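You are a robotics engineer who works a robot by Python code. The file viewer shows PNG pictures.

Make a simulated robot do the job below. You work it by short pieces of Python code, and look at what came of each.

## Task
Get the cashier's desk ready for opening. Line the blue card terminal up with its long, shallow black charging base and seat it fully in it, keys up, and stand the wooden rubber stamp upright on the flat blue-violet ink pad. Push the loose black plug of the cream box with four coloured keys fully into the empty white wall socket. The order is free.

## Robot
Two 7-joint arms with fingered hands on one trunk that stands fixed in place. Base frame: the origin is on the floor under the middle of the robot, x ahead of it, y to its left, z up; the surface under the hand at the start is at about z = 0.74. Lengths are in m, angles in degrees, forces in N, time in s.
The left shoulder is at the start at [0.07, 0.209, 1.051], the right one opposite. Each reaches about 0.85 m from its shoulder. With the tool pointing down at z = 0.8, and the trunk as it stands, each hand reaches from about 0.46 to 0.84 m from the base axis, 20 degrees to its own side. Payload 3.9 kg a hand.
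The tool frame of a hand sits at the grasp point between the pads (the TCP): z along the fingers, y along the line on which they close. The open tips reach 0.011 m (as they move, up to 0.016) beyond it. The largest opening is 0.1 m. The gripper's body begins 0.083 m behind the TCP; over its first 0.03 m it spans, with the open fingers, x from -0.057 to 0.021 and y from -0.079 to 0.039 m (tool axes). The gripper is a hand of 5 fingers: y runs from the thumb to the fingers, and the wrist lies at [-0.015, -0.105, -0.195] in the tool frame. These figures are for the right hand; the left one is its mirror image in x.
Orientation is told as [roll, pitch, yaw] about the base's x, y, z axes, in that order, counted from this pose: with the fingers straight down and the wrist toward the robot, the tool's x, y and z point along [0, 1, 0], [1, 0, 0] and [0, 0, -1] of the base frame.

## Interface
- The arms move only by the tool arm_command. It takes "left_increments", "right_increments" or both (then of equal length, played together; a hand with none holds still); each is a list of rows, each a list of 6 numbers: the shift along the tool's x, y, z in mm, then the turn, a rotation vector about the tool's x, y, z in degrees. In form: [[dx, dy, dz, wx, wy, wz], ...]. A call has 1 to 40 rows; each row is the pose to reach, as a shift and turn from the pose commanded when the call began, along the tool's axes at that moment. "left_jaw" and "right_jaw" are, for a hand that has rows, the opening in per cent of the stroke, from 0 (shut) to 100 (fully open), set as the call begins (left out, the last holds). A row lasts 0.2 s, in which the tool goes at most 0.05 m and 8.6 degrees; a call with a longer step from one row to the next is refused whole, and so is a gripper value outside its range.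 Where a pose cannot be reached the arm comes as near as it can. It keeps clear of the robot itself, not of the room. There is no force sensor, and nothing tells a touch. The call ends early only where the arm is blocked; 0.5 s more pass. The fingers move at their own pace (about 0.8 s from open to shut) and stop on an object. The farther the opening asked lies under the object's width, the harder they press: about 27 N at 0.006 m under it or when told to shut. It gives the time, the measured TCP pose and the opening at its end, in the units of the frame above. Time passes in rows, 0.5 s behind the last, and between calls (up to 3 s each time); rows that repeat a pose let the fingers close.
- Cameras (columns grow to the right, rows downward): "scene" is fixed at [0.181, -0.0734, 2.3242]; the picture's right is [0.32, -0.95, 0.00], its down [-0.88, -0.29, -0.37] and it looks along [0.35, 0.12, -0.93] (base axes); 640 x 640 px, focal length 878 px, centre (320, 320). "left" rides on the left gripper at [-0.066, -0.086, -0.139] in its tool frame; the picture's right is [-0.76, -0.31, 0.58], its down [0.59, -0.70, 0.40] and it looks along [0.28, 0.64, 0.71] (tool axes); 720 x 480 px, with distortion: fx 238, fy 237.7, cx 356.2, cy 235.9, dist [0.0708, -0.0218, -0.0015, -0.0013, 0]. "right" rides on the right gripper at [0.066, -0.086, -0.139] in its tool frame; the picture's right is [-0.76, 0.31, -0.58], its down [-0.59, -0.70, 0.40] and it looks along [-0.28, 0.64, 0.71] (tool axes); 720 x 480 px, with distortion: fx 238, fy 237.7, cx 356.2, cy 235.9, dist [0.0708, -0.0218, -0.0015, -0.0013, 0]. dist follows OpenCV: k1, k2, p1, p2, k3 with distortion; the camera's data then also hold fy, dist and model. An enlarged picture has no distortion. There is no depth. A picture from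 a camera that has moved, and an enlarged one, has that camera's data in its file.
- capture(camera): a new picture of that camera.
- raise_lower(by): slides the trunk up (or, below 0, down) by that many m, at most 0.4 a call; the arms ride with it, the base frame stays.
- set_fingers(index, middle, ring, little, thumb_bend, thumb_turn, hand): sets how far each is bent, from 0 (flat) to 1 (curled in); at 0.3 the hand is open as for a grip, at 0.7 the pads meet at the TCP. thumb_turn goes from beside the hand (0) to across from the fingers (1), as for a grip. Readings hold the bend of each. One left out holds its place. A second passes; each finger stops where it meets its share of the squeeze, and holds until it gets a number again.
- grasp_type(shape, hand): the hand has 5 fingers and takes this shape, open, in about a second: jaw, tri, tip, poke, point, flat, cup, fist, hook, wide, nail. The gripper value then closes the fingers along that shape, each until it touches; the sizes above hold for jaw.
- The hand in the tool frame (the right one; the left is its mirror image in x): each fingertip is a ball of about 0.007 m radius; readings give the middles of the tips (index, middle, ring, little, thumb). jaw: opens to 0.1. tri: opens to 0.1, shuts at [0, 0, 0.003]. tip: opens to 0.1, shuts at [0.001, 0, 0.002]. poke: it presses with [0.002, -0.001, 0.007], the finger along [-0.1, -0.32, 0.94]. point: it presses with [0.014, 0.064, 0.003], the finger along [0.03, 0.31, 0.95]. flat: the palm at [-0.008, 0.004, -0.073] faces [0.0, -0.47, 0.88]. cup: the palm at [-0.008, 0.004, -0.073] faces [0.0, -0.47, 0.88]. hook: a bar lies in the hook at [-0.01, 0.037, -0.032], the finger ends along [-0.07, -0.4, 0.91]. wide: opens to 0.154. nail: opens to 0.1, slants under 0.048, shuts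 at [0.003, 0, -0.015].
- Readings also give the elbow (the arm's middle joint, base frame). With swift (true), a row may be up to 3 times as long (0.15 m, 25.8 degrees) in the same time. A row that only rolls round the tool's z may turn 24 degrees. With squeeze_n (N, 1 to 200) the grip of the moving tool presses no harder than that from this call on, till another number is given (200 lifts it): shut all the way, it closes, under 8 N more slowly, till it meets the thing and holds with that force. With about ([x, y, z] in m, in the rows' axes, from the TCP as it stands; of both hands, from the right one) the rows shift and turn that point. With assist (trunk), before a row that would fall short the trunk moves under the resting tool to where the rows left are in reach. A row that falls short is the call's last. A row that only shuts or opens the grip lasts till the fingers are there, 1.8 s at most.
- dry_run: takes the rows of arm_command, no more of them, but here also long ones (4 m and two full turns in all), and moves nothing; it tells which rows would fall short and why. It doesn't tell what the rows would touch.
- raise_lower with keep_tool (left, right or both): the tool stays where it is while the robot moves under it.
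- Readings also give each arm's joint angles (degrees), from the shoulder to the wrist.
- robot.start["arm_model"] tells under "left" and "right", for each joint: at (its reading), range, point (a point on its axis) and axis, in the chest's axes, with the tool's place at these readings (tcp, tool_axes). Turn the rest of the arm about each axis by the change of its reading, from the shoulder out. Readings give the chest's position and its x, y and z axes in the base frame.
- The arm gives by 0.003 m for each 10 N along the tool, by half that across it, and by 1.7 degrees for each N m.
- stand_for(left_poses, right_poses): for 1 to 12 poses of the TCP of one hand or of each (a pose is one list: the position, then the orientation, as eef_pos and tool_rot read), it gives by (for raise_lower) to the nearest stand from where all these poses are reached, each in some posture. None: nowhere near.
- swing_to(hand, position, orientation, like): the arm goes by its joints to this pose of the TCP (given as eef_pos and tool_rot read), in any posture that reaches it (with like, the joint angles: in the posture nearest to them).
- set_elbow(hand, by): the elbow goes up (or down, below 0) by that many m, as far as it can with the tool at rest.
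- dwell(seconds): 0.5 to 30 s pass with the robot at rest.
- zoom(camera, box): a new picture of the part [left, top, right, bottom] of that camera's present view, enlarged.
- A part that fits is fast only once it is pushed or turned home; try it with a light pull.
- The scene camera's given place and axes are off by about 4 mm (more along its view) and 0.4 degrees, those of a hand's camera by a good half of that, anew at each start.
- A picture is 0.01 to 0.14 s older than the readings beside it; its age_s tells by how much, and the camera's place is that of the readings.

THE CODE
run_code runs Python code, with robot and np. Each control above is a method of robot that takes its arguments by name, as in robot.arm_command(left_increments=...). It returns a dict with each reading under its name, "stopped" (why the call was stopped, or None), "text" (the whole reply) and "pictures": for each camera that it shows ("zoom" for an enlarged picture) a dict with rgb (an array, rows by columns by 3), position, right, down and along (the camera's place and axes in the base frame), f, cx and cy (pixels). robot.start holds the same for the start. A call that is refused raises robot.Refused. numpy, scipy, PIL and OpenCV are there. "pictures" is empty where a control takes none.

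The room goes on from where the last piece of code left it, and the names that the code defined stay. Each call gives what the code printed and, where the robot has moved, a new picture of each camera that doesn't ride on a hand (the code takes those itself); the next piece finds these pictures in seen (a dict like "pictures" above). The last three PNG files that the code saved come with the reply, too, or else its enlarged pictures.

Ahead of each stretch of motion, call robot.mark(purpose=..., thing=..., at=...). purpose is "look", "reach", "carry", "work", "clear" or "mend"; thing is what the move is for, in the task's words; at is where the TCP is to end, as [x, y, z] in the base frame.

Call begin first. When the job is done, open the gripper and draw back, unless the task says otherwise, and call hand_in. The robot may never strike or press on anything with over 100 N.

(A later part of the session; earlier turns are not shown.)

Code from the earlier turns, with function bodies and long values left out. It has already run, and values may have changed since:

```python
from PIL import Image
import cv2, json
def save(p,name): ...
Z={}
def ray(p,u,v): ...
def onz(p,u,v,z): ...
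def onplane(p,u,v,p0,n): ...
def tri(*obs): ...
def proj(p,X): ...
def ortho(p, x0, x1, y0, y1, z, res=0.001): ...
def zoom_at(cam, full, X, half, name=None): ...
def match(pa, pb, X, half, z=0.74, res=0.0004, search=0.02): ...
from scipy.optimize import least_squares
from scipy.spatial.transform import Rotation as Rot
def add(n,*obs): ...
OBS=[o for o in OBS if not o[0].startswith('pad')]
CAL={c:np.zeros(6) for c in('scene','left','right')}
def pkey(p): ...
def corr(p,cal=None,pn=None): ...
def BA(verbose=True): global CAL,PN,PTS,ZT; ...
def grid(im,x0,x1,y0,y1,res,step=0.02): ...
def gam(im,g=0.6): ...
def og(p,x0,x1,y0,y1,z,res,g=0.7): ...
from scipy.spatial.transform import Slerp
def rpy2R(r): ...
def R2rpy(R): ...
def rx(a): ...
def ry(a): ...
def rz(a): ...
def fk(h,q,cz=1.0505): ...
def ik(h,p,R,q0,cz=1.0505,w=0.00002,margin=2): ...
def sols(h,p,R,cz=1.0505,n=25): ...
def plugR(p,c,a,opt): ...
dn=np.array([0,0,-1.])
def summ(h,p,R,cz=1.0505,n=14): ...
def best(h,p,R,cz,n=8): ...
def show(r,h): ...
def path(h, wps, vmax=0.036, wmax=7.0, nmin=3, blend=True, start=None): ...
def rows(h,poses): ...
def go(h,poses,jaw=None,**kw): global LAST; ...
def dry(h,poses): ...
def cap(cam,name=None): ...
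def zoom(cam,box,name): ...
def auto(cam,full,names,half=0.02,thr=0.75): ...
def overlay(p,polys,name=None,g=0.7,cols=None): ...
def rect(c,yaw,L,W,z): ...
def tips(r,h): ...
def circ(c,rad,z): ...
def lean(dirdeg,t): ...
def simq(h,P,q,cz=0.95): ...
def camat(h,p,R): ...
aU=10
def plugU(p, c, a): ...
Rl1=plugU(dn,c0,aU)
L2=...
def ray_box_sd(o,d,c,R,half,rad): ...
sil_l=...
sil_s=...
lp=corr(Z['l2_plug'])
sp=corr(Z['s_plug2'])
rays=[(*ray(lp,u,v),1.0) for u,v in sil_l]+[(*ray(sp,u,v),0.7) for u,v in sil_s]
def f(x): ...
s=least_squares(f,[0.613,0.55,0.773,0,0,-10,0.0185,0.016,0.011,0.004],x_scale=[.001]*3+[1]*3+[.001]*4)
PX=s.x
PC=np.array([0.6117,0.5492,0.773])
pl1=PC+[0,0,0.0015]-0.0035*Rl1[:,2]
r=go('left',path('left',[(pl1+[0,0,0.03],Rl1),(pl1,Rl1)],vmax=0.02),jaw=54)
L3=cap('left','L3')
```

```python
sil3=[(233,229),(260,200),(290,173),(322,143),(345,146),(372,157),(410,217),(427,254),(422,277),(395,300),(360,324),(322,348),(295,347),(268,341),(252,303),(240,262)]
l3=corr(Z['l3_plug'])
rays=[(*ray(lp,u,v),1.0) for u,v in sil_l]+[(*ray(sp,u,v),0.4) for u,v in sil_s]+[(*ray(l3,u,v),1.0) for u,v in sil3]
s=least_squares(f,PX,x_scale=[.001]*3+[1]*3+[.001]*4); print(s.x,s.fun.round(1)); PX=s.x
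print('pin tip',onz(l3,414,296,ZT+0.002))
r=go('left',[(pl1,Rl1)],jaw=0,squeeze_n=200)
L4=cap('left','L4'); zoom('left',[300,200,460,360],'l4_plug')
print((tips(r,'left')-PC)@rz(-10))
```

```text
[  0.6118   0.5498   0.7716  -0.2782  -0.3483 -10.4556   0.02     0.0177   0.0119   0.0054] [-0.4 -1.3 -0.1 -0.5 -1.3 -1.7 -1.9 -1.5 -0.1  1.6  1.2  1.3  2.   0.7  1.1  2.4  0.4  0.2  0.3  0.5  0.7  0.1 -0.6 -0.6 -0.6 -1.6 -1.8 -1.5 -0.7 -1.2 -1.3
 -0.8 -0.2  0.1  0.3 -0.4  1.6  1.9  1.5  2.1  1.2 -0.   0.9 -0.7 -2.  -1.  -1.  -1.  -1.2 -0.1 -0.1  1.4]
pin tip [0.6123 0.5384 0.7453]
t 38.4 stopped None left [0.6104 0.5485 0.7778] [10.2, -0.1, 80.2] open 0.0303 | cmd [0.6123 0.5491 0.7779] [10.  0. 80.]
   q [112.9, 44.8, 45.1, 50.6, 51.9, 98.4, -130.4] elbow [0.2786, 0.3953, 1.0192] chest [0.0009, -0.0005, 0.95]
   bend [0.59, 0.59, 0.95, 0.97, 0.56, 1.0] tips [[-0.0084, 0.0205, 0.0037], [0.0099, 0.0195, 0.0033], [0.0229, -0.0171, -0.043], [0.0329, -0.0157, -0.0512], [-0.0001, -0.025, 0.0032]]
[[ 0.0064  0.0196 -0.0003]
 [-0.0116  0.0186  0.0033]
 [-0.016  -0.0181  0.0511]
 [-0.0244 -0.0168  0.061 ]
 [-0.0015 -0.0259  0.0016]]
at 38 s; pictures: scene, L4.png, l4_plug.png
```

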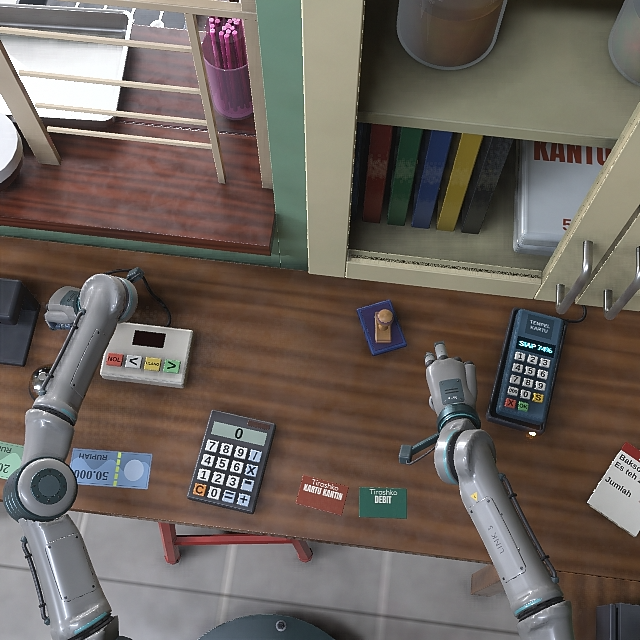

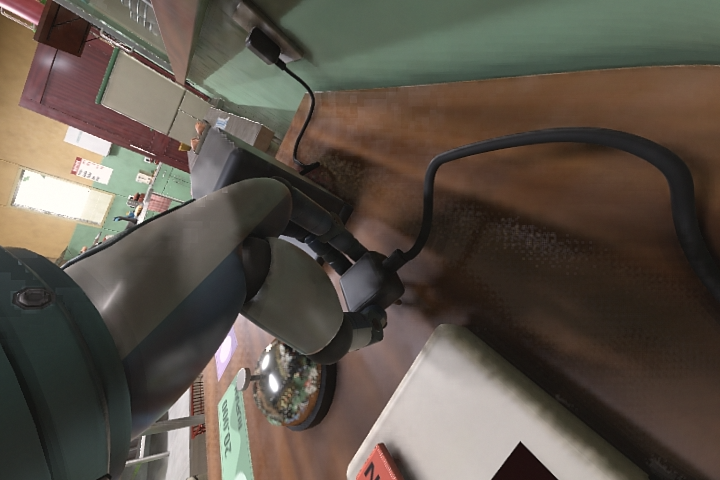

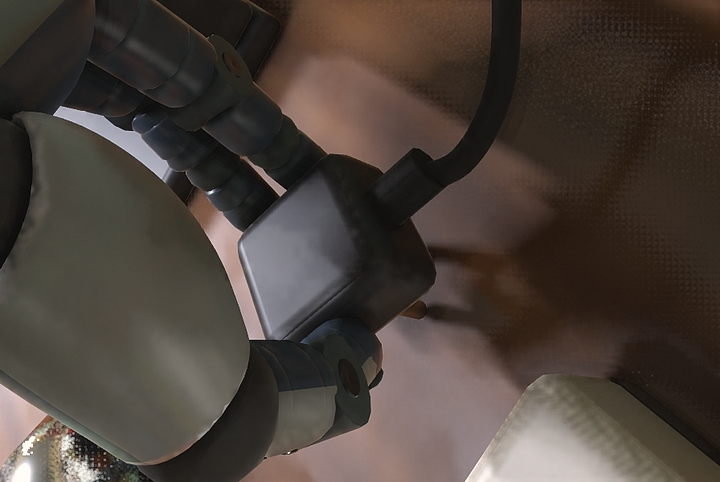

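```python
add('holeL',('r11_sock',272,109.5),('r5_sock',365.3,363.2)); add('holeR',('r11_sock',326,177),('r5_sock',362.8,380))
BA(False); print(PTS['holeL'],PTS['holeR'],ZT,CAL)
for n in('holeL','holeR'): print(tri(*[(corr(p),u,v) for m,p,u,v in OBS if m==n]))
SOCK=(PTS['holeL']+PTS['holeR'])/2
wy=11.5; nw=rz(wy)@[1,0,0]; tw=rz(wy)@[0,1,0]
Rl2=plugU(nw,-dn,aU)
# plug centre in tool frame
pc_t=Rl1.T@(np.array([0.6118,0.5498,0.7725])-0.0035*(rz(-10)@[0,1,0])-pl1); print(pc_t)
seat=SOCK-0.0115*nw-Rl2@pc_t; print('seat',seat)
sl=Slerp([0,1],Rot.from_matrix([Rl1,Rl2]))
pre=seat-0.055*nw
P=path('left',[(pl1+[0,0,0.06],Rl1),(np.array([0.655,0.50,0.875]),sl(0.35).as_matrix()),(np.array([0.725,0.37,0.875]),sl(0.85).as_matrix()),(pre+[-0.015,0.0,0.012],Rl2),(pre,Rl2)],vmax=0.028,wmax=6.5); print(len(P))
rr=dry('left',P+[(seat+0.004*nw,Rl2)])
if 'every row is in reach' in rr['text']:
    robot.mark(purpose='carry',thing='loose black plug',at=list(map(float,pre)))
    r=go('left',P)
    L5=cap('left','L5'); R12=cap('right','R12'); zoom('scene',[90,200,290,400],'s12')
```

```text
[0.8413 0.3365 0.8416] [0.8452 0.3177 0.8416] 0.7429506895067328 {'scene': array([ 0.0005,  0.0006, -0.0046, -0.0045, -0.0002, -0.0038]), 'left': array([-0.0001,  0.0005,  0.0032, -0.0004, -0.0005,  0.0008]), 'right': array([ 0.0015, -0.0006,  0.0035, -0.0003,  0.0004,  0.0018])}
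(array([0.8413, 0.3365, 0.8417]), [0.2, 0.1, 0.1, 0.1, 0.1])
(array([0.8452, 0.3177, 0.8416]), [0.2, 0.1, 0.1, 0.1, 0.1])
[-0.0003 -0.0029  0.0055]
seat [0.8261 0.3265 0.8422]
19
every row is in reach
left fingertips at the last pose, as now bent (base frame): [[0.831, 0.348, 0.85], [0.827, 0.347, 0.833], [0.788, 0.301, 0.827], [0.778, 0.3, 0.819], [0.838, 0.303, 0.842]]
t 42.7 stopped None left [0.7714 0.3163 0.8411] [-80.2, 0.3, 101.6] open 0.0248 | cmd [0.7722 0.3156 0.8422] [-80.    0.  101.5]
   q [103.0, 28.9, 52.7, 72.3, -2.8, 97.1, -11.2] elbow [0.3285, 0.3256, 0.9898] chest [0.0001, 0.0004, 0.9497]
   bend [0.59, 0.61, 1.0, 1.0, 0.55, 1.0] tips [[-0.0084, 0.0205, 0.0037], [0.0088, 0.0193, 0.0028], [0.0232, -0.0193, -0.0542], [0.0321, -0.017, -0.0616], [-0.002, -0.0245, 0.0024]]
at 43 s; pictures: scene, L5.png, R12.png, s12.png
```

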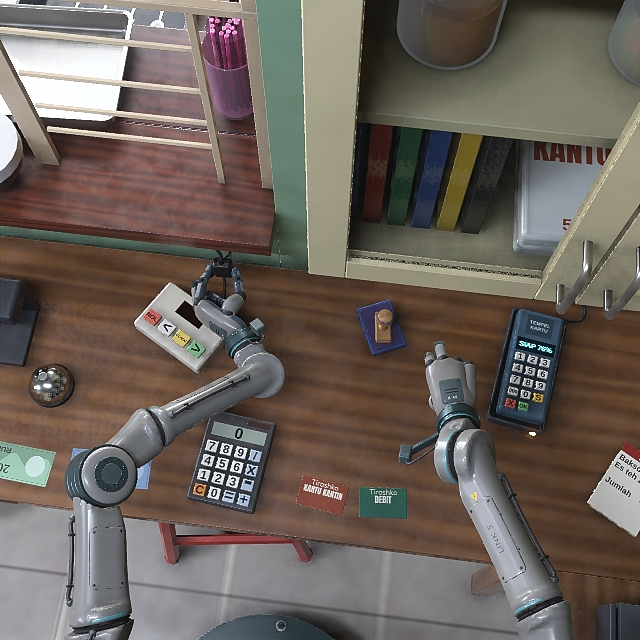

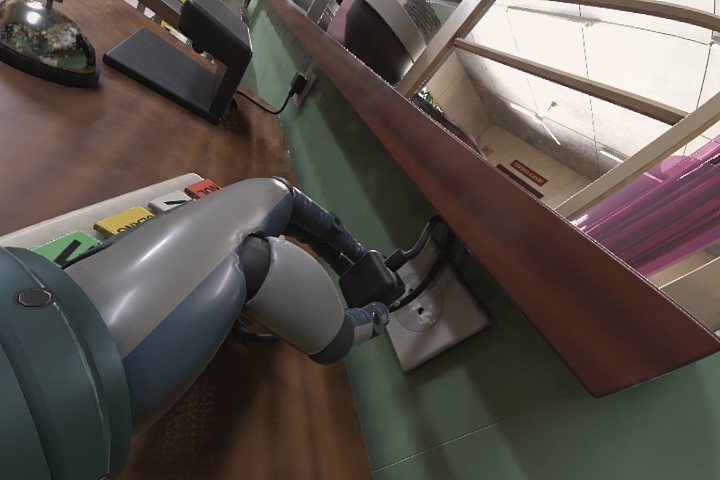

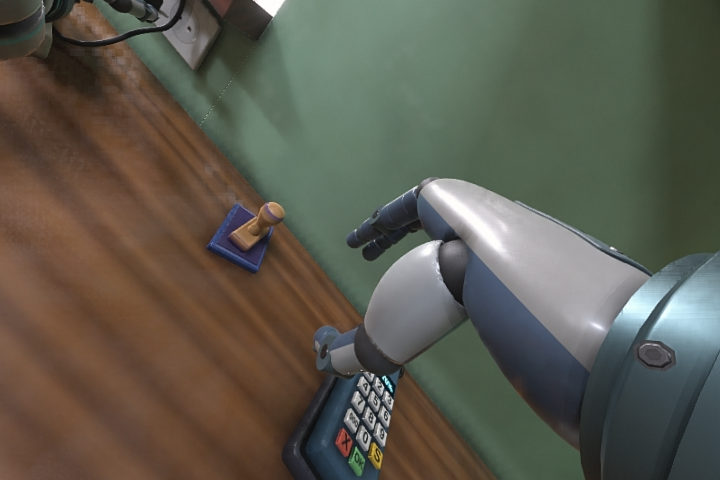

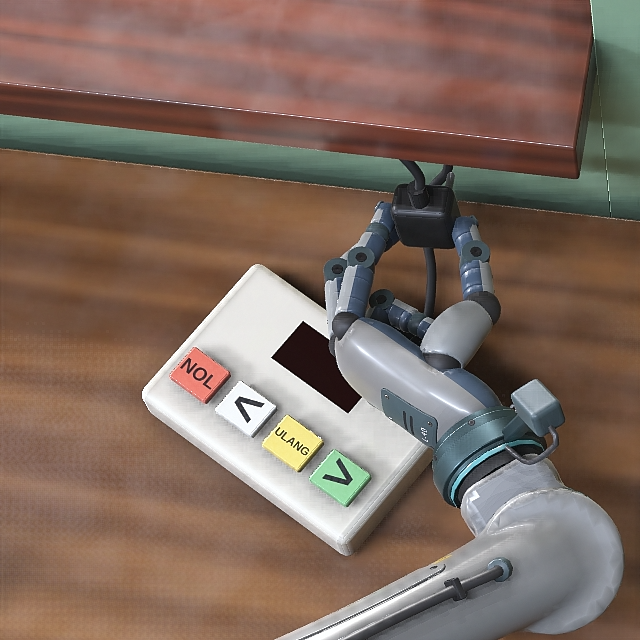

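```python
zoom('left',[320,190,500,380],'l5_a'); zoom('right',[0,0,230,110],'r12_a'); zoom('scene',[185,235,265,315],'s12b')
for n in('l5_a','r12_a','s12b'): Image.fromarray(gam(Z[n]['rgb'],0.65)).save(n+'.png')
```

```text
at 43 s; pictures: l5_a.png, r12_a.png, s12b.png
```

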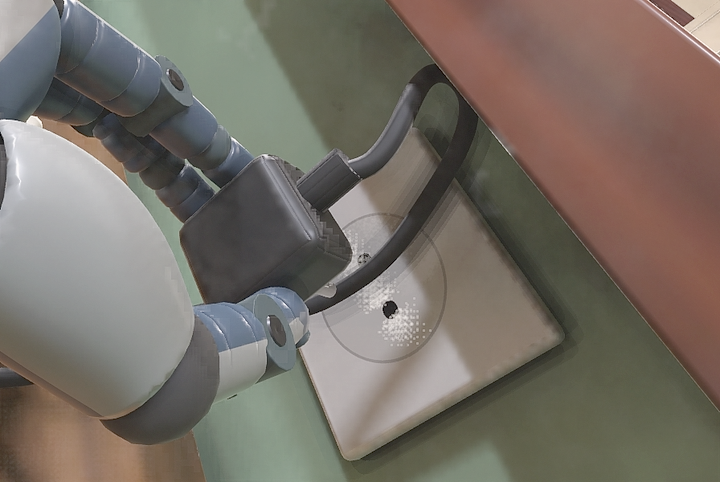

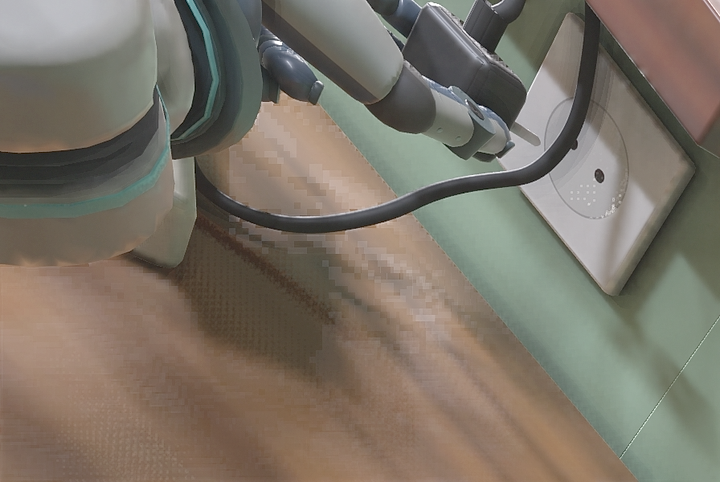

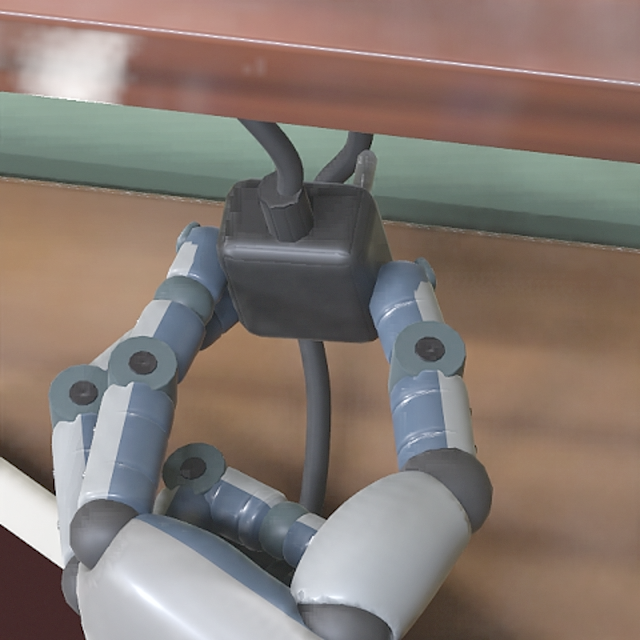

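```python
def box_pose(p,cs,z=0.775):
    C=np.array([onz(corr(p),u,v,z) for u,v in cs]); return C
s12=Z['s12']
kz=PTS['gkey'][2]
k_now=box_pose(s12,[(200,374),(245,408),(292,442),(340,477)],kz); print('keys now',k_now)
k_old=box_pose(Z['s_plug'],[(436,486),(520,494)],kz); print('keys old',k_old)
def bp(ky,kg):
    d=(ky-kg)/np.linalg.norm(ky-kg); yaw=np.degrees(np.arctan2(d[1],d[0]))-90; return yaw
yn=bp(k_now[0],k_now[3]); yo=bp(*k_old); print(yn,yo)
C=box_pose(s12,[(256,262),(140,396),(347,548)]); print(C,np.linalg.norm(C[0]-C[1]),np.linalg.norm(C[2]-C[1])); cn=(C[0]+C[2])/2; print('centre now',cn)
loc=rz(yn).T@(cn-k_now[3]); co=k_old[1]+rz(yo)@loc; print('centre old',co,np.linalg.norm(co-cn))
def trace(pa,ca,pb,cb,n=6):
    pa,pb=corr(pa),corr(pb); cb=np.array(cb,float)
    t=np.linspace(0,len(cb)-1,300); cbi=np.stack([np.interp(t,range(len(cb)),cb[:,k]) for k in(0,1)],1)
    for u,v in ca:
        res=[tri((pa,u,v),(pb,*c)) for c in cbi]; e=np.array([r_[1][0] for r_ in res])
        idx=[i for i in range(len(e)) if e[i]<1.0 and e[i]==e[max(0,i-15):i+15].min()]
        out=[];last=-99
        for i in idx:
            if i-last>15: X=res[i][0]; out.append(np.array([(X-SOCK)@nw,(X-SOCK)@tw,X[2]-SOCK[2]]).round(3))
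            last=i
        print((u,v),out)
cr=[(594,0),(590,50),(580,105),(560,150),(530,174),(470,185),(410,202),(350,220),(300,225),(250,215),(215,197),(200,175)]
trace(Z['l5_a'],[(469,110),(455,160),(425,205),(395,245),(360,280),(315,303),(10,378)],Z['r12_a'],cr)
trace(Z['s12b'],[(362,135),(345,162),(325,180),(312,345),(317,420),(311,505)],Z['r12_a'],cr)
cl=[(352,170),(385,150),(405,115),(420,85),(435,72),(460,85),(469,110)]
trace(Z['s12b'],[(290,192),(282,155),(255,125)],Z['l5_a'],cl)
pt=tri((corr(Z['s12b']),368,154),(corr(Z['r12_a']),537,142),(corr(Z['l5_a']),332,291)); print('pin tip',pt,(pt[0]-SOCK)@nw,(pt[0]-SOCK)@tw,pt[0][2]-SOCK[2])
```

```text
keys now [[0.6656 0.423  0.7835]
 [0.6541 0.3895 0.7835]
 [0.6431 0.3553 0.7835]
 [0.6319 0.3205 0.7835]]
keys old [[0.5784 0.3872 0.7835]
 [0.5867 0.3512 0.7835]]
-18.207322679220766 13.008484485591111
[[0.7467 0.4219 0.775 ]
 [0.6438 0.454  0.775 ]
 [0.5949 0.3026 0.775 ]] 0.1077562457580196 0.15911027857795712
centre now [0.6708 0.3623 0.775 ]
centre old [0.5984 0.4071 0.775 ] 0.08512747640873487
(469, 110) []
(455, 160) [array([-0.014,  0.011,  0.047])]
(425, 205) [array([-0.013,  0.006,  0.031])]
(395, 245) [array([-0.015,  0.   ,  0.016])]
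(360, 280) [array([-0.018, -0.004,  0.   ])]
(315, 303) [array([-0.024, -0.004, -0.015])]
(10, 378) [array([-0.096,  0.003, -0.082])]
(362, 135) [array([-0.022, -0.002, -0.014])]
(345, 162) [array([-0.025,  0.003, -0.025])]
(325, 180) [array([-0.026,  0.008, -0.033])]
(312, 345) [array([-0.057,  0.009, -0.061])]
(317, 420) [array([-0.072,  0.006, -0.07 ])]
(311, 505) [array([-0.09 ,  0.006, -0.082])]
(290, 192) [array([-0.061,  0.003,  0.034]), array([-0.073, -0.001,  0.059]), array([-0.077, -0.002,  0.066]), array([-0.077, -0.003,  0.069])]
(282, 155) [array([-0.054,  0.006,  0.038]), array([-0.058,  0.005,  0.047]), array([-0.068,  0.001,  0.069])]
(255, 125) [array([-0.042,  0.016,  0.026]), array([-0.055,  0.01 ,  0.054]), array([-0.06 ,  0.009,  0.064]), array([-0.061,  0.008,  0.067])]
pin tip (array([0.8122, 0.3135, 0.8406]), [0.5, 1.2, 1.5]) -0.03317207836661901 -0.007134926985389399 -0.0010318204634626182
at 43 s; pictures: none, as the robot has not moved
```

```python
def trace2(pa,ca,pb,cb):
    pa,pb=corr(pa),corr(pb); cb=np.array(cb,float)
    t=np.linspace(0,len(cb)-1,400); cbi=np.stack([np.interp(t,range(len(cb)),cb[:,k]) for k in(0,1)],1)
    for u,v in ca:
        res=[tri((pa,u,v),(pb,*c)) for c in cbi]; e=np.array([r_[1][0] for r_ in res])
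        out=[];last=-99
        for i in range(len(e)):
            if e[i]<1.5 and e[i]==e[max(0,i-15):i+15].min() and i-last>15 and 0.73<res[i][0][2]<0.83: out.append(res[i][0].round(3)); last=i
        print((u,v),out)
cL2=[(448,275),(463,265),(470,245),(472,215),(483,203),(530,199),(580,201),(625,209),(655,227),(664,250),(670,280),(690,313),(719,350)]
trace2(Z['s_plug'],[(183,248),(193,220),(192,170),(187,130),(200,110),(250,96),(320,87),(370,97),(405,130),(430,180),(465,212),(500,255),(511,300),(500,325)],L2,cL2)
r=robot.dwell(seconds=2); 
zoom('left',[320,190,500,380],'l5_b'); zoom('right',[0,0,230,110],'r12_b')
for n in('l5_b','r12_b'): Image.fromarray(gam(Z[n]['rgb'],0.65)).save(n+'.png')
```

```text
(183, 248) [array([0.653, 0.547, 0.759])]
(193, 220) [array([0.651, 0.527, 0.81 ]), array([0.664, 0.544, 0.771])]
(192, 170) [array([0.682, 0.55 , 0.782])]
(187, 130) [array([0.7  , 0.56 , 0.783])]
(200, 110) [array([0.705, 0.551, 0.798])]
(250, 96) [array([0.713, 0.527, 0.814])]
(320, 87) [array([0.73 , 0.502, 0.806])]
(370, 97) [array([0.729, 0.475, 0.817])]
(405, 130) [array([0.746, 0.481, 0.742])]
(430, 180) [array([0.726, 0.46 , 0.741]), array([0.706, 0.44 , 0.8  ])]
(465, 212) [array([0.708, 0.431, 0.766])]
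(500, 255) []
(511, 300) []
(500, 325) []
at 45 s; pictures: scene, l5_b.png, r12_b.png
```

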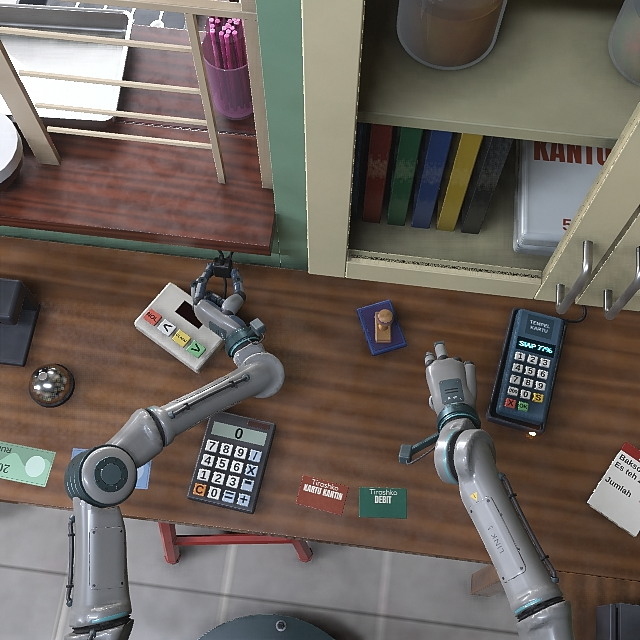

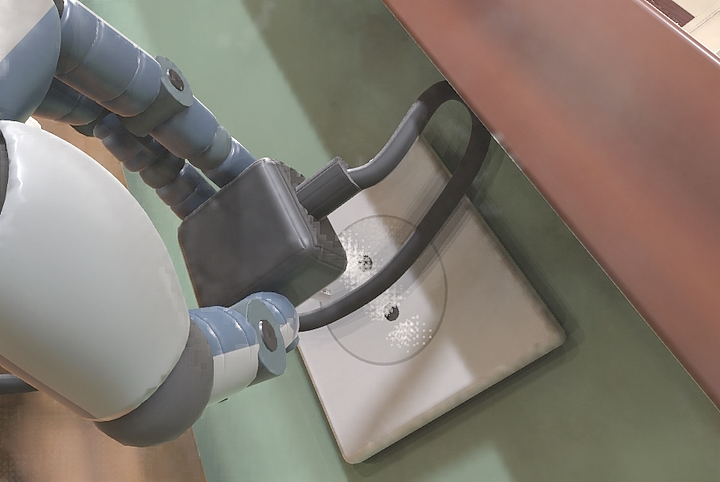

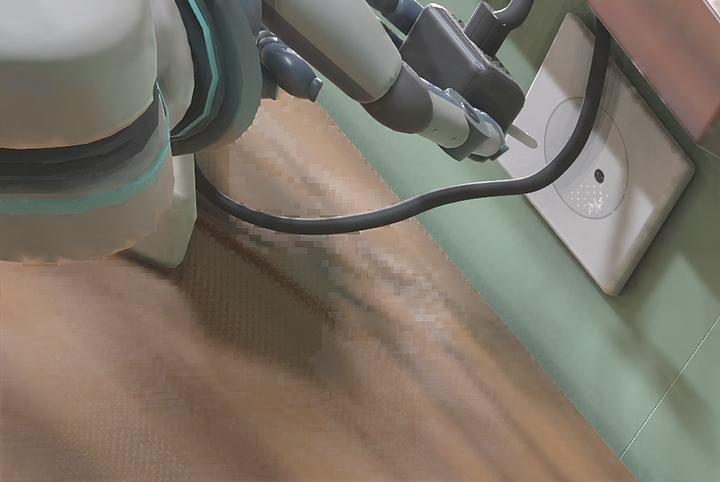

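```python
show(r,'left'); LAST=r
zoom('scene',[185,235,265,315],'s13'); Image.fromarray(gam(Z['s13']['rgb'],0.65)).save('s13.png')
zoom('left',[330,230,420,340],'l5_c'); Image.fromarray(gam(Z['l5_c']['rgb'],0.6)).save('l5_c.png')
zoom('right',[115,0,195,60],'r12_c'); Image.fromarray(gam(Z['r12_c']['rgb'],0.6)).save('r12_c.png')
```

```text
t 44.7 stopped None left [0.7718 0.3155 0.8408] [-80.0, -0.1, 101.7] open 0.0244 | cmd [0.7722 0.3156 0.8422] [-80.    0.  101.5]
   q [103.2, 28.9, 52.5, 72.3, -2.7, 97.1, -11.7] elbow [0.3304, 0.3287, 0.993] chest [0.0, 0.0004, 0.9497]
   bend [0.6, 0.6, 1.0, 1.0, 0.55, 1.0] tips [[-0.0084, 0.0205, 0.0037], [0.009, 0.0206, 0.0036], [0.0232, -0.0193, -0.0542], [0.0321, -0.017, -0.0616], [0.0013, -0.0257, 0.002]]
at 45 s; pictures: s13.png, l5_c.png, r12_c.png
```

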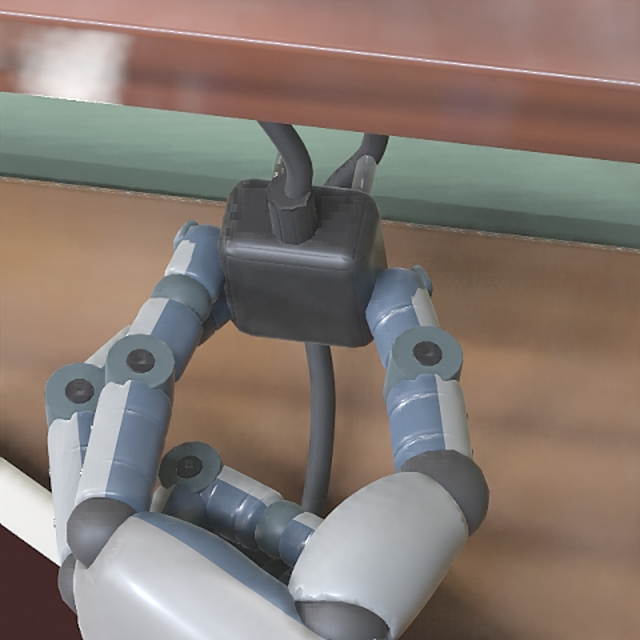

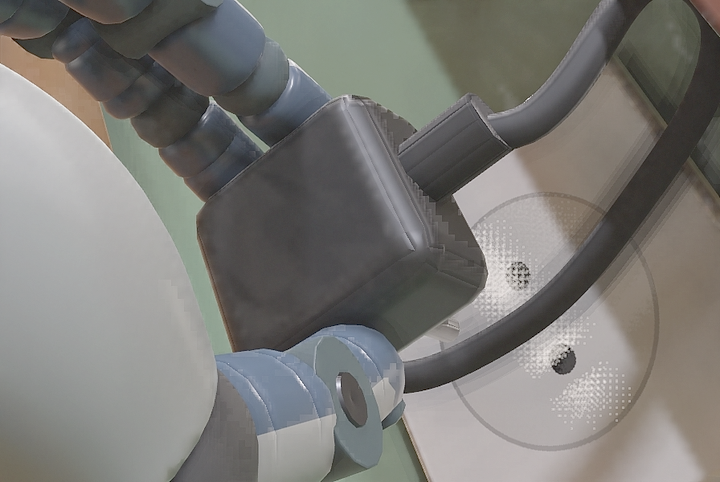

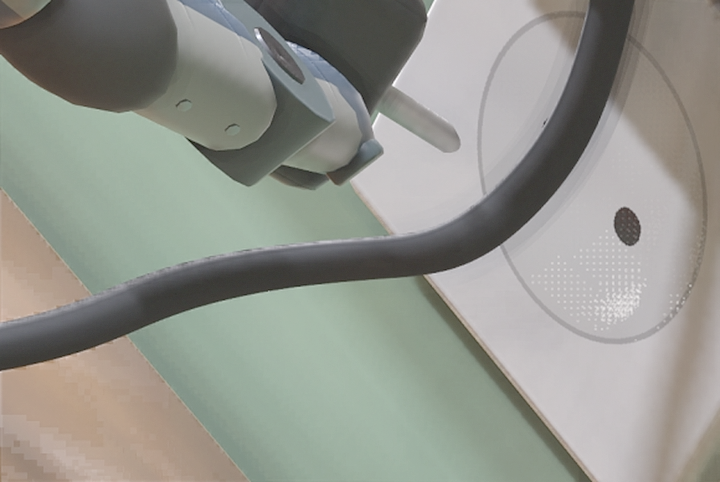

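```python
from scipy.interpolate import CubicSpline
views0=[(Z['s_plug'],[(178,251),(188,241),(194,215),(192,170),(187,130),(192,115),(210,106),(250,96),(290,88),(330,87),(370,97),(400,123),(415,155),(432,182),(465,212),(495,248),(511,290),(508,315)]),
 (L2,[(448,275),(461,267),(469,248),(471,220),(477,206),(495,201),(530,199),(580,201),(625,209),(652,224),(663,245),(668,275),(690,313),(715,345)]),
 (L3,[(405,254),(418,240),(426,215),(427,180),(434,160),(460,150),(510,138),(560,133),(620,139),(665,157),(684,185),(688,230),(705,268)]),
 (Z['r5_sock'],[(232,15),(236,60),(237,100),(241,130),(268,145),(298,128),(318,85),(325,45),(312,10)]),
 (Z['l_a'],[(637,40),(620,27),(590,29),(560,26),(535,21),(515,32),(497,53)])]
def fitcord(views,X0,fixed):
    N=len(X0); rs=[[ray(corr(p),u,v) for u,v in pts] for p,pts in views]; rs=[r_ for v in rs for r_ in v]
    O=np.array([r_[0] for r_ in rs]); Dd=np.array([r_[1] for r_ in rs])
    def curve(X,n=300): return CubicSpline(np.arange(N),X,bc_type='natural')(np.linspace(0,N-1,n))
    def f(x):
        X=x.reshape(-1,3); C=curve(X,600)
        W=C[None]-O[:,None]; d=np.linalg.norm(np.cross(W,Dd[:,None]),axis=2).min(1)
        L=np.linalg.norm(np.diff(X,axis=0),axis=1)
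        r=[d/0.001,(L-L.mean())/0.001,(np.diff(X,2,axis=0)/0.02).ravel()]
        for i,p in fixed.items(): r.append((X[i]-p)/0.001)
        return np.concatenate(r)
    s=least_squares(f,np.array(X0).ravel(),x_scale=0.001,max_nfev=60); X=s.x.reshape(-1,3)
    return X,np.sqrt(np.mean(s.fun[:len(O)]**2))
g=np.array([[0.645,0.5435,0.773],[0.664,0.544,0.775],[0.682,0.55,0.782],[0.705,0.555,0.795],[0.715,0.527,0.81],[0.73,0.50,0.806],[0.735,0.475,0.79],[0.725,0.45,0.765],[0.708,0.431,0.76],[0.685,0.42,0.755],[0.651,0.419,0.755]])
t=np.concatenate([[0],np.cumsum(np.linalg.norm(np.diff(g,axis=0),axis=1))]); X0=np.stack([np.interp(np.linspace(0,t[-1],15),t,g[:,k]) for k in range(3)],1)
anchor0=co+rz(yo)@[0.054,0,0]; anchor0[2]=0.755; print(anchor0)
C0,e=fitcord(views0,X0,{0:np.array([0.645,0.5435,0.773])}); print(C0,e,np.linalg.norm(np.diff(C0,axis=0),axis=1).sum())
D0=np.diff(C0,axis=0); D0/=np.linalg.norm(D0,axis=1)[:,None]; print(np.degrees(np.arccos((D0[1:]*D0[:-1]).sum(1))).round(0))
ims=[overlay(p,[np.vstack([C0,C0[::-1]])]) for p,_ in views0[:4]]
Image.fromarray(np.vstack([np.hstack([cv2.resize(ims[0],(480,480)),ims[1]]),np.hstack([cv2.resize(ims[3],(480,480)),ims[2]])])).save('a.png')
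```

```text
[0.651  0.4192 0.755 ]
[[0.6443 0.543  0.7727]
 [0.6644 0.5425 0.772 ]
 [0.6818 0.5501 0.7806]
 [0.6994 0.5584 0.7887]
 [0.7129 0.5445 0.7941]
 [0.7261 0.5306 0.787 ]
 [0.736  0.5132 0.7851]
 [0.745  0.5012 0.7714]
 [0.7446 0.4823 0.7633]
 [0.7348 0.4707 0.7493]
 [0.7224 0.455  0.7442]
 [0.713  0.4375 0.7496]
 [0.7037 0.42   0.7548]
 [0.6901 0.4048 0.7513]
 [0.671  0.3971 0.7511]] 0.6736163704910317 0.2871632641929234
[36.  2. 67. 36. 20. 38. 37. 37. 28. 31.  1. 28. 28.]
at 45 s; pictures: a.png
```

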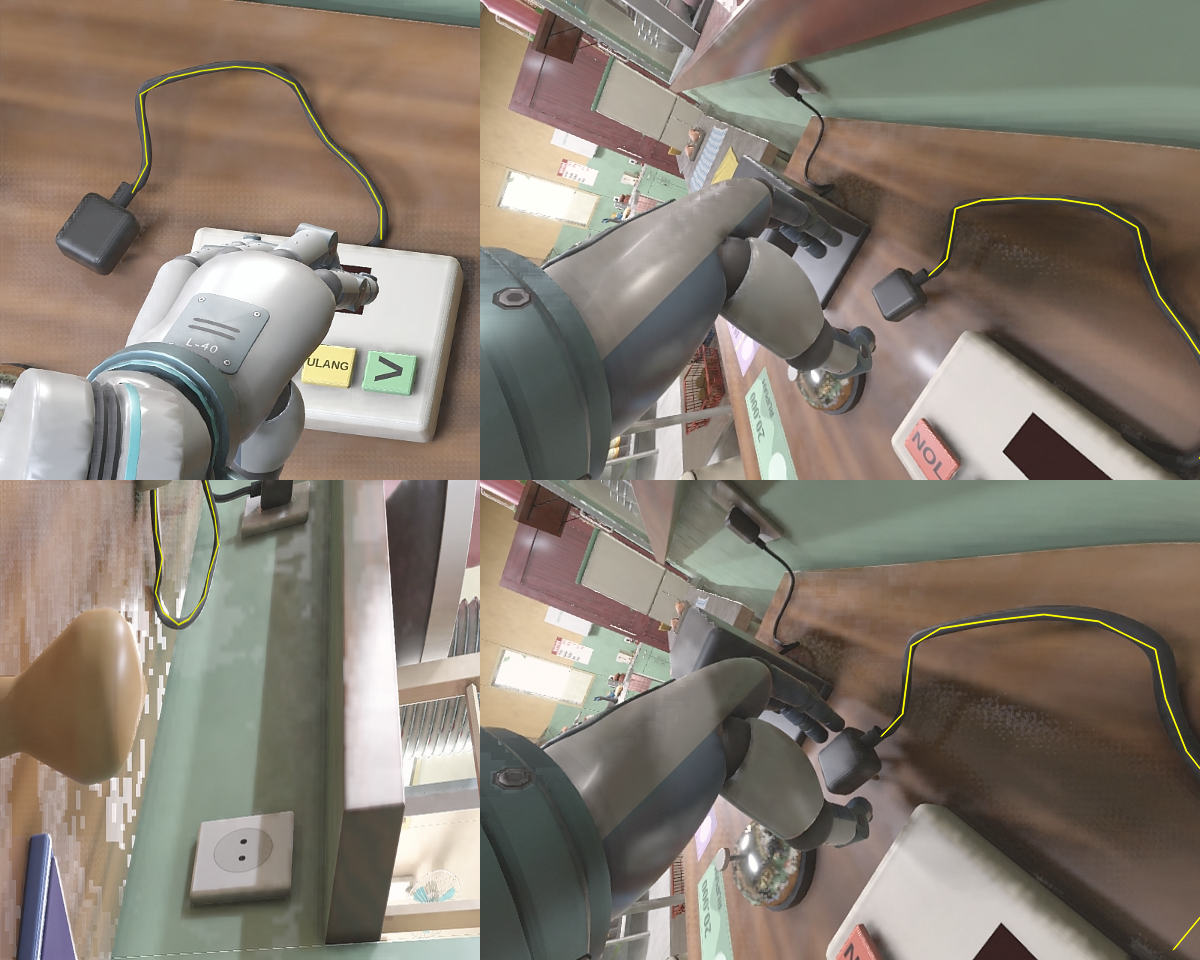

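```python
from scipy.optimize import minimize
Cfull=np.vstack([C0,[0.655,0.398,0.753]])
t=np.concatenate([[0],np.cumsum(np.linalg.norm(np.diff(Cfull,axis=0),axis=1))]); NS=10
CR=np.stack([np.interp(np.linspace(0,t[-1],NS+1),t,Cfull[:,k]) for k in range(3)],1); E0=np.diff(CR,axis=0)
Pc0=np.array([0.6118,0.5498,0.7725])
def rod(Rp_,pp,Rb,pb,w0,rest=True,kt=1.0):
    # Rp_,pp: rigid motion of plug (rotation, new centre); Rb,pb: same for box. unknown: rotation of each segment from rest
    a=pp+Rp_@(CR[0]-Pc0); b=pb+Rb@(CR[-1]-co)
    def f(w):
        Rs=Rot.from_rotvec(w.reshape(-1,3))*W0
        M=Rs.as_matrix(); E=np.einsum('nij,nj->ni',M,E0); X=a+np.vstack([np.zeros(3),np.cumsum(E,0)])
        MM=np.concatenate([[Rp_],M,[Rb]]); rel=Rot.from_matrix(np.einsum('nji,njk->nik',MM[:-1],MM[1:])).as_rotvec()
        T=np.vstack([E0,E0[-1:]]); T=T/np.linalg.norm(T,axis=1)[:,None]; tw_=(rel*T).sum(1)[:,None]*T
        rel=rel-tw_+np.sqrt(kt)*tw_
        con=np.concatenate([np.minimum(X[1:-1,2]-0.746,0),np.maximum((X[1:-1]-SOCK)@nw+0.003,0)])
        return np.concatenate([rel.ravel(),(X[-1]-b)*1000,con*500]),X,Rs
    W0=w0
    s=least_squares(lambda w:f(w)[0],np.zeros(3*NS),max_nfev=80)
    r_,X,Rs=f(s.x); F=(X[-1]-b)*1e6
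    return X,Rs,F,0.5*np.sum(r_[:3*(NS+1)]**2)
def loc(X): return np.stack([(X-SOCK)@nw,(X-SOCK)@tw,X[:,2]-SOCK[2]],1).round(3)
RU=Rl2@Rl1.T
def cont(states,kt,w=None):
    w=w or Rot.identity(NS); out=[]
    for (Ra,pa,Rb,pb),(Ra2,pa2,Rb2,pb2) in zip(states[:-1],states[1:]):
        sa=Slerp([0,1],Rot.from_matrix([Ra,Ra2])); sb=Slerp([0,1],Rot.from_matrix([Rb,Rb2]))
        for u in np.linspace(0,1,7)[1:]:
            X,w,F,En=rod(sa(u).as_matrix(),pa+(pa2-pa)*u,sb(u).as_matrix(),pb+(pb2-pb)*u,w,kt=kt)
        print('   F',F.round(1),'|Fxy|',np.linalg.norm(F[:2]).round(1),'E',round(En,2))
    return X,w
I=np.eye(3); half=lambda R,u: Slerp([0,1],Rot.from_matrix([I,R]))(u).as_matrix()
s0=(I,Pc0,I,co)
for kt in(1.0,0.2):
    print('kt',kt,'U box home, then box as now')
    X,w=cont([s0,(half(RU,.35),np.array([0.655,0.50,0.87]),I,co),(half(RU,.85),np.array([0.73,0.37,0.875]),I,co),(RU,SOCK-0.066*nw,I,co),(RU,SOCK-0.066*nw,rz(yn-yo),cn)],kt)
    print(loc(X))
    RBf=Rot.from_rotvec(nw*np.pi).as_matrix()@RU
    for sg in(1,-1):
        print(' B',sg)
        R1_=Rot.from_rotvec(sg*nw*np.pi/3).as_matrix()@half(RU,.4); R2_=Rot.from_rotvec(sg*nw*np.pi*2/3).as_matrix()@half(RU,.8)
        X,w=cont([s0,(R1_,np.array([0.655,0.50,0.87]),I,co),(R2_,np.array([0.73,0.39,0.875]),I,co),(RBf,SOCK-0.066*nw,I,co),(RBf,SOCK-0.0115*nw,I,co)],kt)
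        print(loc(X)[::2])
```

```text
kt 1.0 U box home, then box as now
   F [2.7 1.2 7. ] |Fxy| 2.9 E 0.42
   F [ 0.4 -8.7 13.8] |Fxy| 8.7 E 1.67
   F [-0.7 -8.6  7. ] |Fxy| 8.6 E 1.71
   F [ 0.3 -5.5  9.1] |Fxy| 5.5 E 0.9
[[-0.066 -0.001  0.033]
 [-0.073 -0.005  0.061]
 [-0.089 -0.014  0.085]
 [-0.095 -0.036  0.069]
 [-0.094 -0.048  0.041]
 [-0.084 -0.052  0.015]
 [-0.076 -0.04  -0.01 ]
 [-0.08  -0.024 -0.034]
 [-0.097 -0.012 -0.056]
 [-0.11   0.001 -0.079]
 [-0.127  0.024 -0.089]]
 B 1
   F [ 0.9 -1.1  1.7] |Fxy| 1.4 E 0.14
   F [-0.3 -2.9 -2. ] |Fxy| 2.9 E 0.51
   F [-0.3 -0.3 -0.4] |Fxy| 0.4 E 0.94
   F [-2.4  0.6  1.3] |Fxy| 2.4 E 0.84
[[-0.012  0.001 -0.033]
 [-0.028 -0.014 -0.087]
 [-0.048  0.039 -0.096]
 [-0.058  0.094 -0.089]
 [-0.113  0.102 -0.089]
 [-0.17   0.107 -0.089]]
 B -1
   F [4.4 5.5 9. ] |Fxy| 7.0 E 0.88
   F [ 6.4 -0.5  2.1] |Fxy| 6.4 E 0.98
   F [ 3.2 -4.6 -6. ] |Fxy| 5.6 E 1.91
   F [ 3.3 -4.1 -4.8] |Fxy| 5.2 E 2.03
[[-0.012  0.001 -0.033]
 [-0.064  0.006 -0.04 ]
 [-0.067  0.061 -0.024]
 [-0.079  0.111 -0.042]
 [-0.114  0.106 -0.086]
 [-0.17   0.107 -0.089]]
kt 0.2 U box home, then box as now
   F [2.9 2.1 5.9] |Fxy| 3.6 E 0.31
   F [3.5 1.7 9.6] |Fxy| 3.9 E 0.89
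   F [ 3.5 -1.7  6.6] |Fxy| 3.9 E 0.75
   F [2.3 3.5 6.7] |Fxy| 4.2 E 0.73
[[-0.066 -0.001  0.033]
 [-0.064  0.018  0.055]
 [-0.069  0.045  0.068]
 [-0.049  0.058  0.053]
 [-0.035  0.061  0.027]
 [-0.035  0.062 -0.002]
 [-0.048  0.056 -0.027]
 [-0.064  0.043 -0.047]
 [-0.079  0.021 -0.063]
 [-0.099  0.014 -0.082]
 [-0.127  0.024 -0.089]]
 B 1
   F [ 0.7 -0.4  1. ] |Fxy| 0.8 E 0.06
   F [ 0.4 -1.3 -1.5] |Fxy| 1.4 E 0.25
   F [ 0.1 -0.1 -0.6] |Fxy| 0.2 E 0.46
   F [-1.2 -0.1 -0.2] |Fxy| 1.2 E 0.37
[[-0.012  0.001 -0.033]
 [-0.031 -0.012 -0.087]
 [-0.045  0.043 -0.096]
 [-0.059  0.091 -0.074]
 [-0.114  0.099 -0.087]
 [-0.17   0.107 -0.089]]
 B -1
   F [3.2 6.3 5.7] |Fxy| 7.1 E 0.53
   F [ 1.9 -0.6 -0. ] |Fxy| 2.0 E 0.34
   F [-3.5 -0.3 -0.1] |Fxy| 3.5 E 1.04
   F [-0.1 -0.7 -1.8] |Fxy| 0.7 E 0.79
[[-0.012  0.001 -0.033]
 [-0.046 -0.022 -0.072]
 [-0.084  0.002 -0.037]
 [-0.108  0.051 -0.029]
 [-0.122  0.088 -0.072]
 [-0.17   0.107 -0.089]]
at 45 s; pictures: none, as the robot has not moved
```

```python
views1=[(Z['l5_b'],[(358,178),(380,167),(402,143),(420,110),(440,91),(465,95),(480,130),(465,175),(435,220),(405,260),(370,292),(335,313),(305,321),(15,383)]),
 (Z['r12_b'],[(505,15),(517,2),(602,35),(595,80),(580,130),(558,168),(530,185),(470,191),(420,204),(370,221),(320,227),(260,221),(220,203),(200,180)]),
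 (Z['s13'],[(296,195),(297,170),(285,143),(273,125),(376,138),(365,157),(340,180),(318,348),(322,400),(320,460),(313,505)])]
g=np.array([[-0.064,0.001,0.034],[-0.05,0.004,0.045],[-0.04,0.012,0.06],[-0.022,0.014,0.062],[-0.012,0.008,0.045],[-0.014,-0.003,0.016],[-0.018,-0.008,-0.005],[-0.025,0.0,-0.028],[-0.057,0.007,-0.061],[-0.09,0.006,-0.082],[-0.115,0.015,-0.088]])
g=SOCK+g[:,:1]*nw+g[:,1:2]*tw+g[:,2:]*[0,0,1]
t=np.concatenate([[0],np.cumsum(np.linalg.norm(np.diff(g,axis=0),axis=1))]); X0=np.stack([np.interp(np.linspace(0,t[-1],15),t,g[:,k]) for k in range(3)],1)
C1,e=fitcord(views1,X0,{0:g[0]}); print(loc(C1),e,np.linalg.norm(np.diff(C1,axis=0),axis=1).sum())
D1=np.diff(C1,axis=0); D1/=np.linalg.norm(D1,axis=1)[:,None]; print(np.degrees(np.arccos((D1[1:]*D1[:-1]).sum(1))).round(0))
def rod2(Rp_,pp,Rb,pb,W0,k0=0.0,plastic=0.0,rel0=None):
    a=pp+Rp_@(CR[0]-Pc0); b=pb+Rb@(CR[-1]-co)
    def f(w):
        Rs=Rot.from_rotvec(w.reshape(-1,3))*W0
        M=Rs.as_matrix(); E=np.einsum('nij,nj->ni',M,E0); X=a+np.vstack([np.zeros(3),np.cumsum(E,0)])
        MM=np.concatenate([[Rp_],M,[Rb]]); rel=Rot.from_matrix(np.einsum('nji,njk->nik',MM[:-1],MM[1:])).as_rotvec()
        d=rel-(rel0*plastic if rel0 is not None else 0); d=d.copy(); d[0]*=np.sqrt(k0)
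        n_=(X[1:-1]-SOCK)@nw; led=np.minimum(np.maximum(n_+0.062,0),np.maximum(X[1:-1,2]-0.910,0))
        con=np.concatenate([np.minimum(X[1:-1,2]-0.746,0),np.maximum(n_+0.003,0),led])
        return np.concatenate([d.ravel(),(X[-1]-b)*1000,con*500]),X,Rs,rel
    s=least_squares(lambda w:f(w)[0],np.zeros(3*NS),max_nfev=60)
    r_,X,Rs,rel=f(s.x); return X,Rs,(X[-1]-b)*1e6,rel
def cont2(states,k0,pl):
    w=Rot.identity(NS); rel=None
    for (Ra,pa,Rb,pb),(Ra2,pa2,Rb2,pb2) in zip(states[:-1],states[1:]):
        sa=Slerp([0,1],Rot.from_matrix([Ra,Ra2])); sb=Slerp([0,1],Rot.from_matrix([Rb,Rb2]))
        for u in np.linspace(0,1,6)[1:]:
            X,w,F,rel=rod2(sa(u).as_matrix(),pa+(pa2-pa)*u,sb(u).as_matrix(),pb+(pb2-pb)*u,w,k0,pl,rel)
        print('   F',F.round(1))
    return X
st_=[s0,(I,Pc0+[0,0,0.06],I,co),(half(RU,.35),np.array([0.655,0.50,0.87]),I,co),(half(RU,.85),np.array([0.73,0.37,0.875]),rz((yn-yo)*.4),co+(cn-co)*.4),(RU,SOCK-0.066*nw,rz(yn-yo),cn)]
for k0,pl in[(0.0,0),(1,1.0),(0.0,1.0)]:
    print(k0,pl); print(loc(cont2(st_,k0,pl)))
```

```text
[[-0.064  0.     0.034]
 [-0.052  0.007  0.05 ]
 [-0.04   0.02   0.06 ]
 [-0.019  0.018  0.063]
 [-0.01   0.009  0.046]
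 [-0.014 -0.001  0.028]
 [-0.016 -0.006  0.008]
 [-0.019 -0.007 -0.012]
 [-0.023  0.001 -0.031]
 [-0.032  0.012 -0.047]
 [-0.05   0.01  -0.058]
 [-0.067  0.006 -0.07 ]
 [-0.085  0.005 -0.081]
 [-0.103  0.008 -0.092]
 [-0.118  0.022 -0.091]] 0.5112841496315123 0.29307693144731783
[26. 54. 68. 38. 13. 15. 25. 18. 46.  5. 11.  9. 47.]
0.0 0
   F [-0.3  0.5  0.8]
   F [ 0.2 -0.3  1.2]
   F [ 0.1 -1.6  1. ]
   F [-0.7 -1.8 -0.4]
[[-0.066 -0.001  0.033]
 [-0.039 -0.005  0.024]
 [-0.011 -0.017  0.025]
 [-0.004 -0.027 -0.001]
 [-0.003 -0.03  -0.03 ]
 [-0.005 -0.022 -0.058]
 [-0.02  -0.007 -0.078]
 [-0.046  0.001 -0.087]
 [-0.077 -0.003 -0.089]
 [-0.105  0.005 -0.093]
 [-0.127  0.024 -0.089]]
1 1.0
   F [0.  0.4 0.5]
   F [0.6 0.4 1.2]
   F [ 1.2 -0.6  2.1]
   F [-0.   0.2 -0.7]
[[-0.066 -0.001  0.033]
 [-0.062 -0.014  0.059]
 [-0.062 -0.037  0.079]
 [-0.059 -0.053  0.056]
 [-0.056 -0.055  0.026]
 [-0.05  -0.047 -0.001]
 [-0.05  -0.029 -0.023]
 [-0.063 -0.012 -0.043]
 [-0.086 -0.005 -0.062]
 [-0.105  0.005 -0.082]
 [-0.127  0.024 -0.089]]
0.0 1.0
   F [-0.1  0.2  0.2]
   F [ 0.  -0.   0.2]
   F [ 0.  -0.1  0.1]
   F [-0.3 -0.1 -0.4]
[[-0.066 -0.001  0.033]
 [-0.039 -0.006  0.024]
 [-0.012 -0.02   0.025]
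 [-0.005 -0.027 -0.002]
 [-0.003 -0.027 -0.032]
 [-0.004 -0.016 -0.058]
 [-0.019 -0.    -0.077]
 [-0.045  0.007 -0.087]
 [-0.075  0.001 -0.089]
 [-0.103  0.006 -0.094]
 [-0.127  0.024 -0.089]]
at 45 s; pictures: none, as the robot has not moved
```

```python
def cdir(g): return rz(g)@[1,0,0]
Rh=plugU(dn,cdir(-3),aU); ph=np.array([0.592,0.535,0.835])
sl=Slerp([0,1],Rot.from_matrix([Rl2,Rh]))
P=path('left',[(pre+[-0.02,0.003,0.015],Rl2),(np.array([0.715,0.37,0.872]),sl(0.2).as_matrix()),(np.array([0.64,0.48,0.868]),sl(0.7).as_matrix()),(ph,Rh)],vmax=0.02,wmax=5); print(len(P))
rr=dry('left',P)
if 'every row is in reach' in rr['text']:
    robot.mark(purpose='mend',thing='loose black plug',at=list(map(float,ph)))
    r=go('left',P)
    L6=cap('left','L6'); zoom('scene',[30,220,260,450],'s14')
```

```text
21
every row is in reach
left fingertips at the last pose, as now bent (base frame): [[0.6, 0.555, 0.83], [0.584, 0.555, 0.834], [0.578, 0.517, 0.893], [0.57, 0.519, 0.902], [0.589, 0.51, 0.832]]
t 49.3 stopped None left [0.5929 0.5354 0.8349] [9.7, -0.2, 86.9] open 0.0237 | cmd [0.592 0.535 0.835] [10.  0. 87.]
   q [122.5, 43.7, 39.4, 54.5, 51.4, 109.0, -130.8] elbow [0.2683, 0.3941, 1.0514] chest [-0.0003, -0.0002, 0.9514]
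   bend [0.6, 0.61, 1.0, 1.0, 0.55, 1.0] tips [[-0.0074, 0.0191, 0.0049], [0.0095, 0.0184, 0.003], [0.0232, -0.0193, -0.0542], [0.0321, -0.017, -0.0616], [-0.0006, -0.0243, 0.0022]]
at 49 s; pictures: scene, L6.png, s14.png
```

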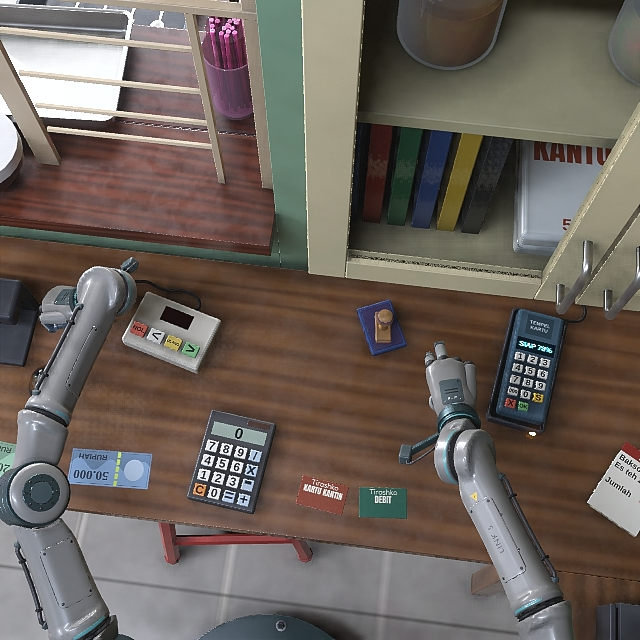

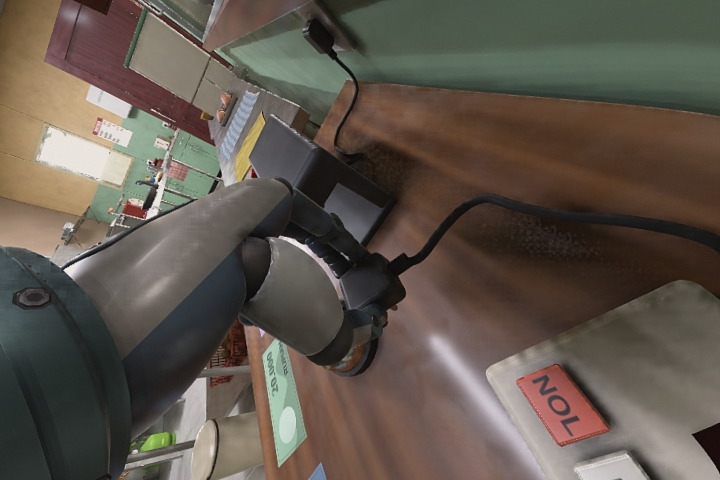

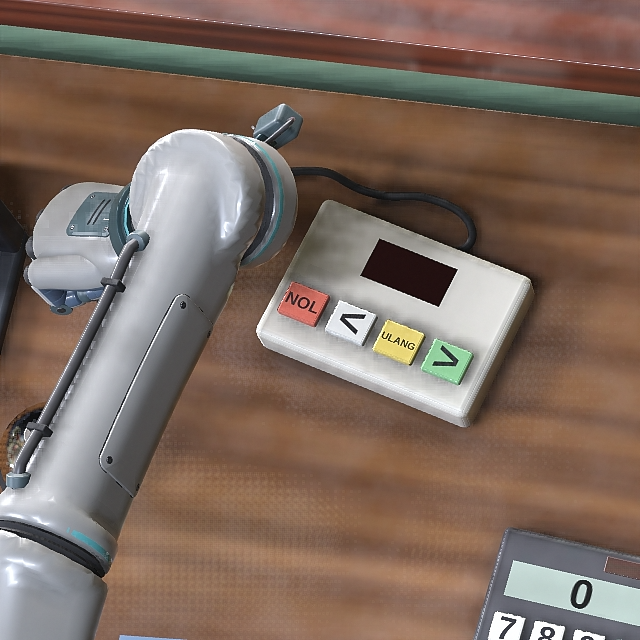

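```python
def boxnow(p,red,green):
    k=box_pose(p,[red,green],kz); y=bp(k[0],k[1]); c=k[1]+rz(y)@loc_b
    print('box centre',c,'yaw',y,'off',c-co,np.linalg.norm((c-co)[:2]),'turn',y-yo); return c,y
loc_b=rz(yn).T@(cn-k_now[3])
cb,yb=boxnow(Z['s14'],(303,303),(446,361))
zoom('left',[300,200,460,360],'l6_plug'); Image.fromarray(np.vstack([gam(Z['l6_plug']['rgb'],0.6),gam(Z['l4_plug']['rgb'],0.6)])).save('a.png')
anchor_l=rz(yo).T@(np.array([0.655,0.398,0.753])-co); print(anchor_l)
print('anchor',onz(corr(Z['s14']),467,252,0.76), cb+rz(yb)@anchor_l)
```

```text
box centre [0.6546 0.3806 0.775 ] yaw -4.118866634529496 off [ 0.0563 -0.0264  0.    ] 0.062173523745627284 turn -17.127351120120608
[ 0.0531 -0.0216 -0.022 ]
anchor [0.7132 0.3529 0.76  ] [0.7061 0.3553 0.753 ]
at 49 s; pictures: l6_plug.png, a.png
```

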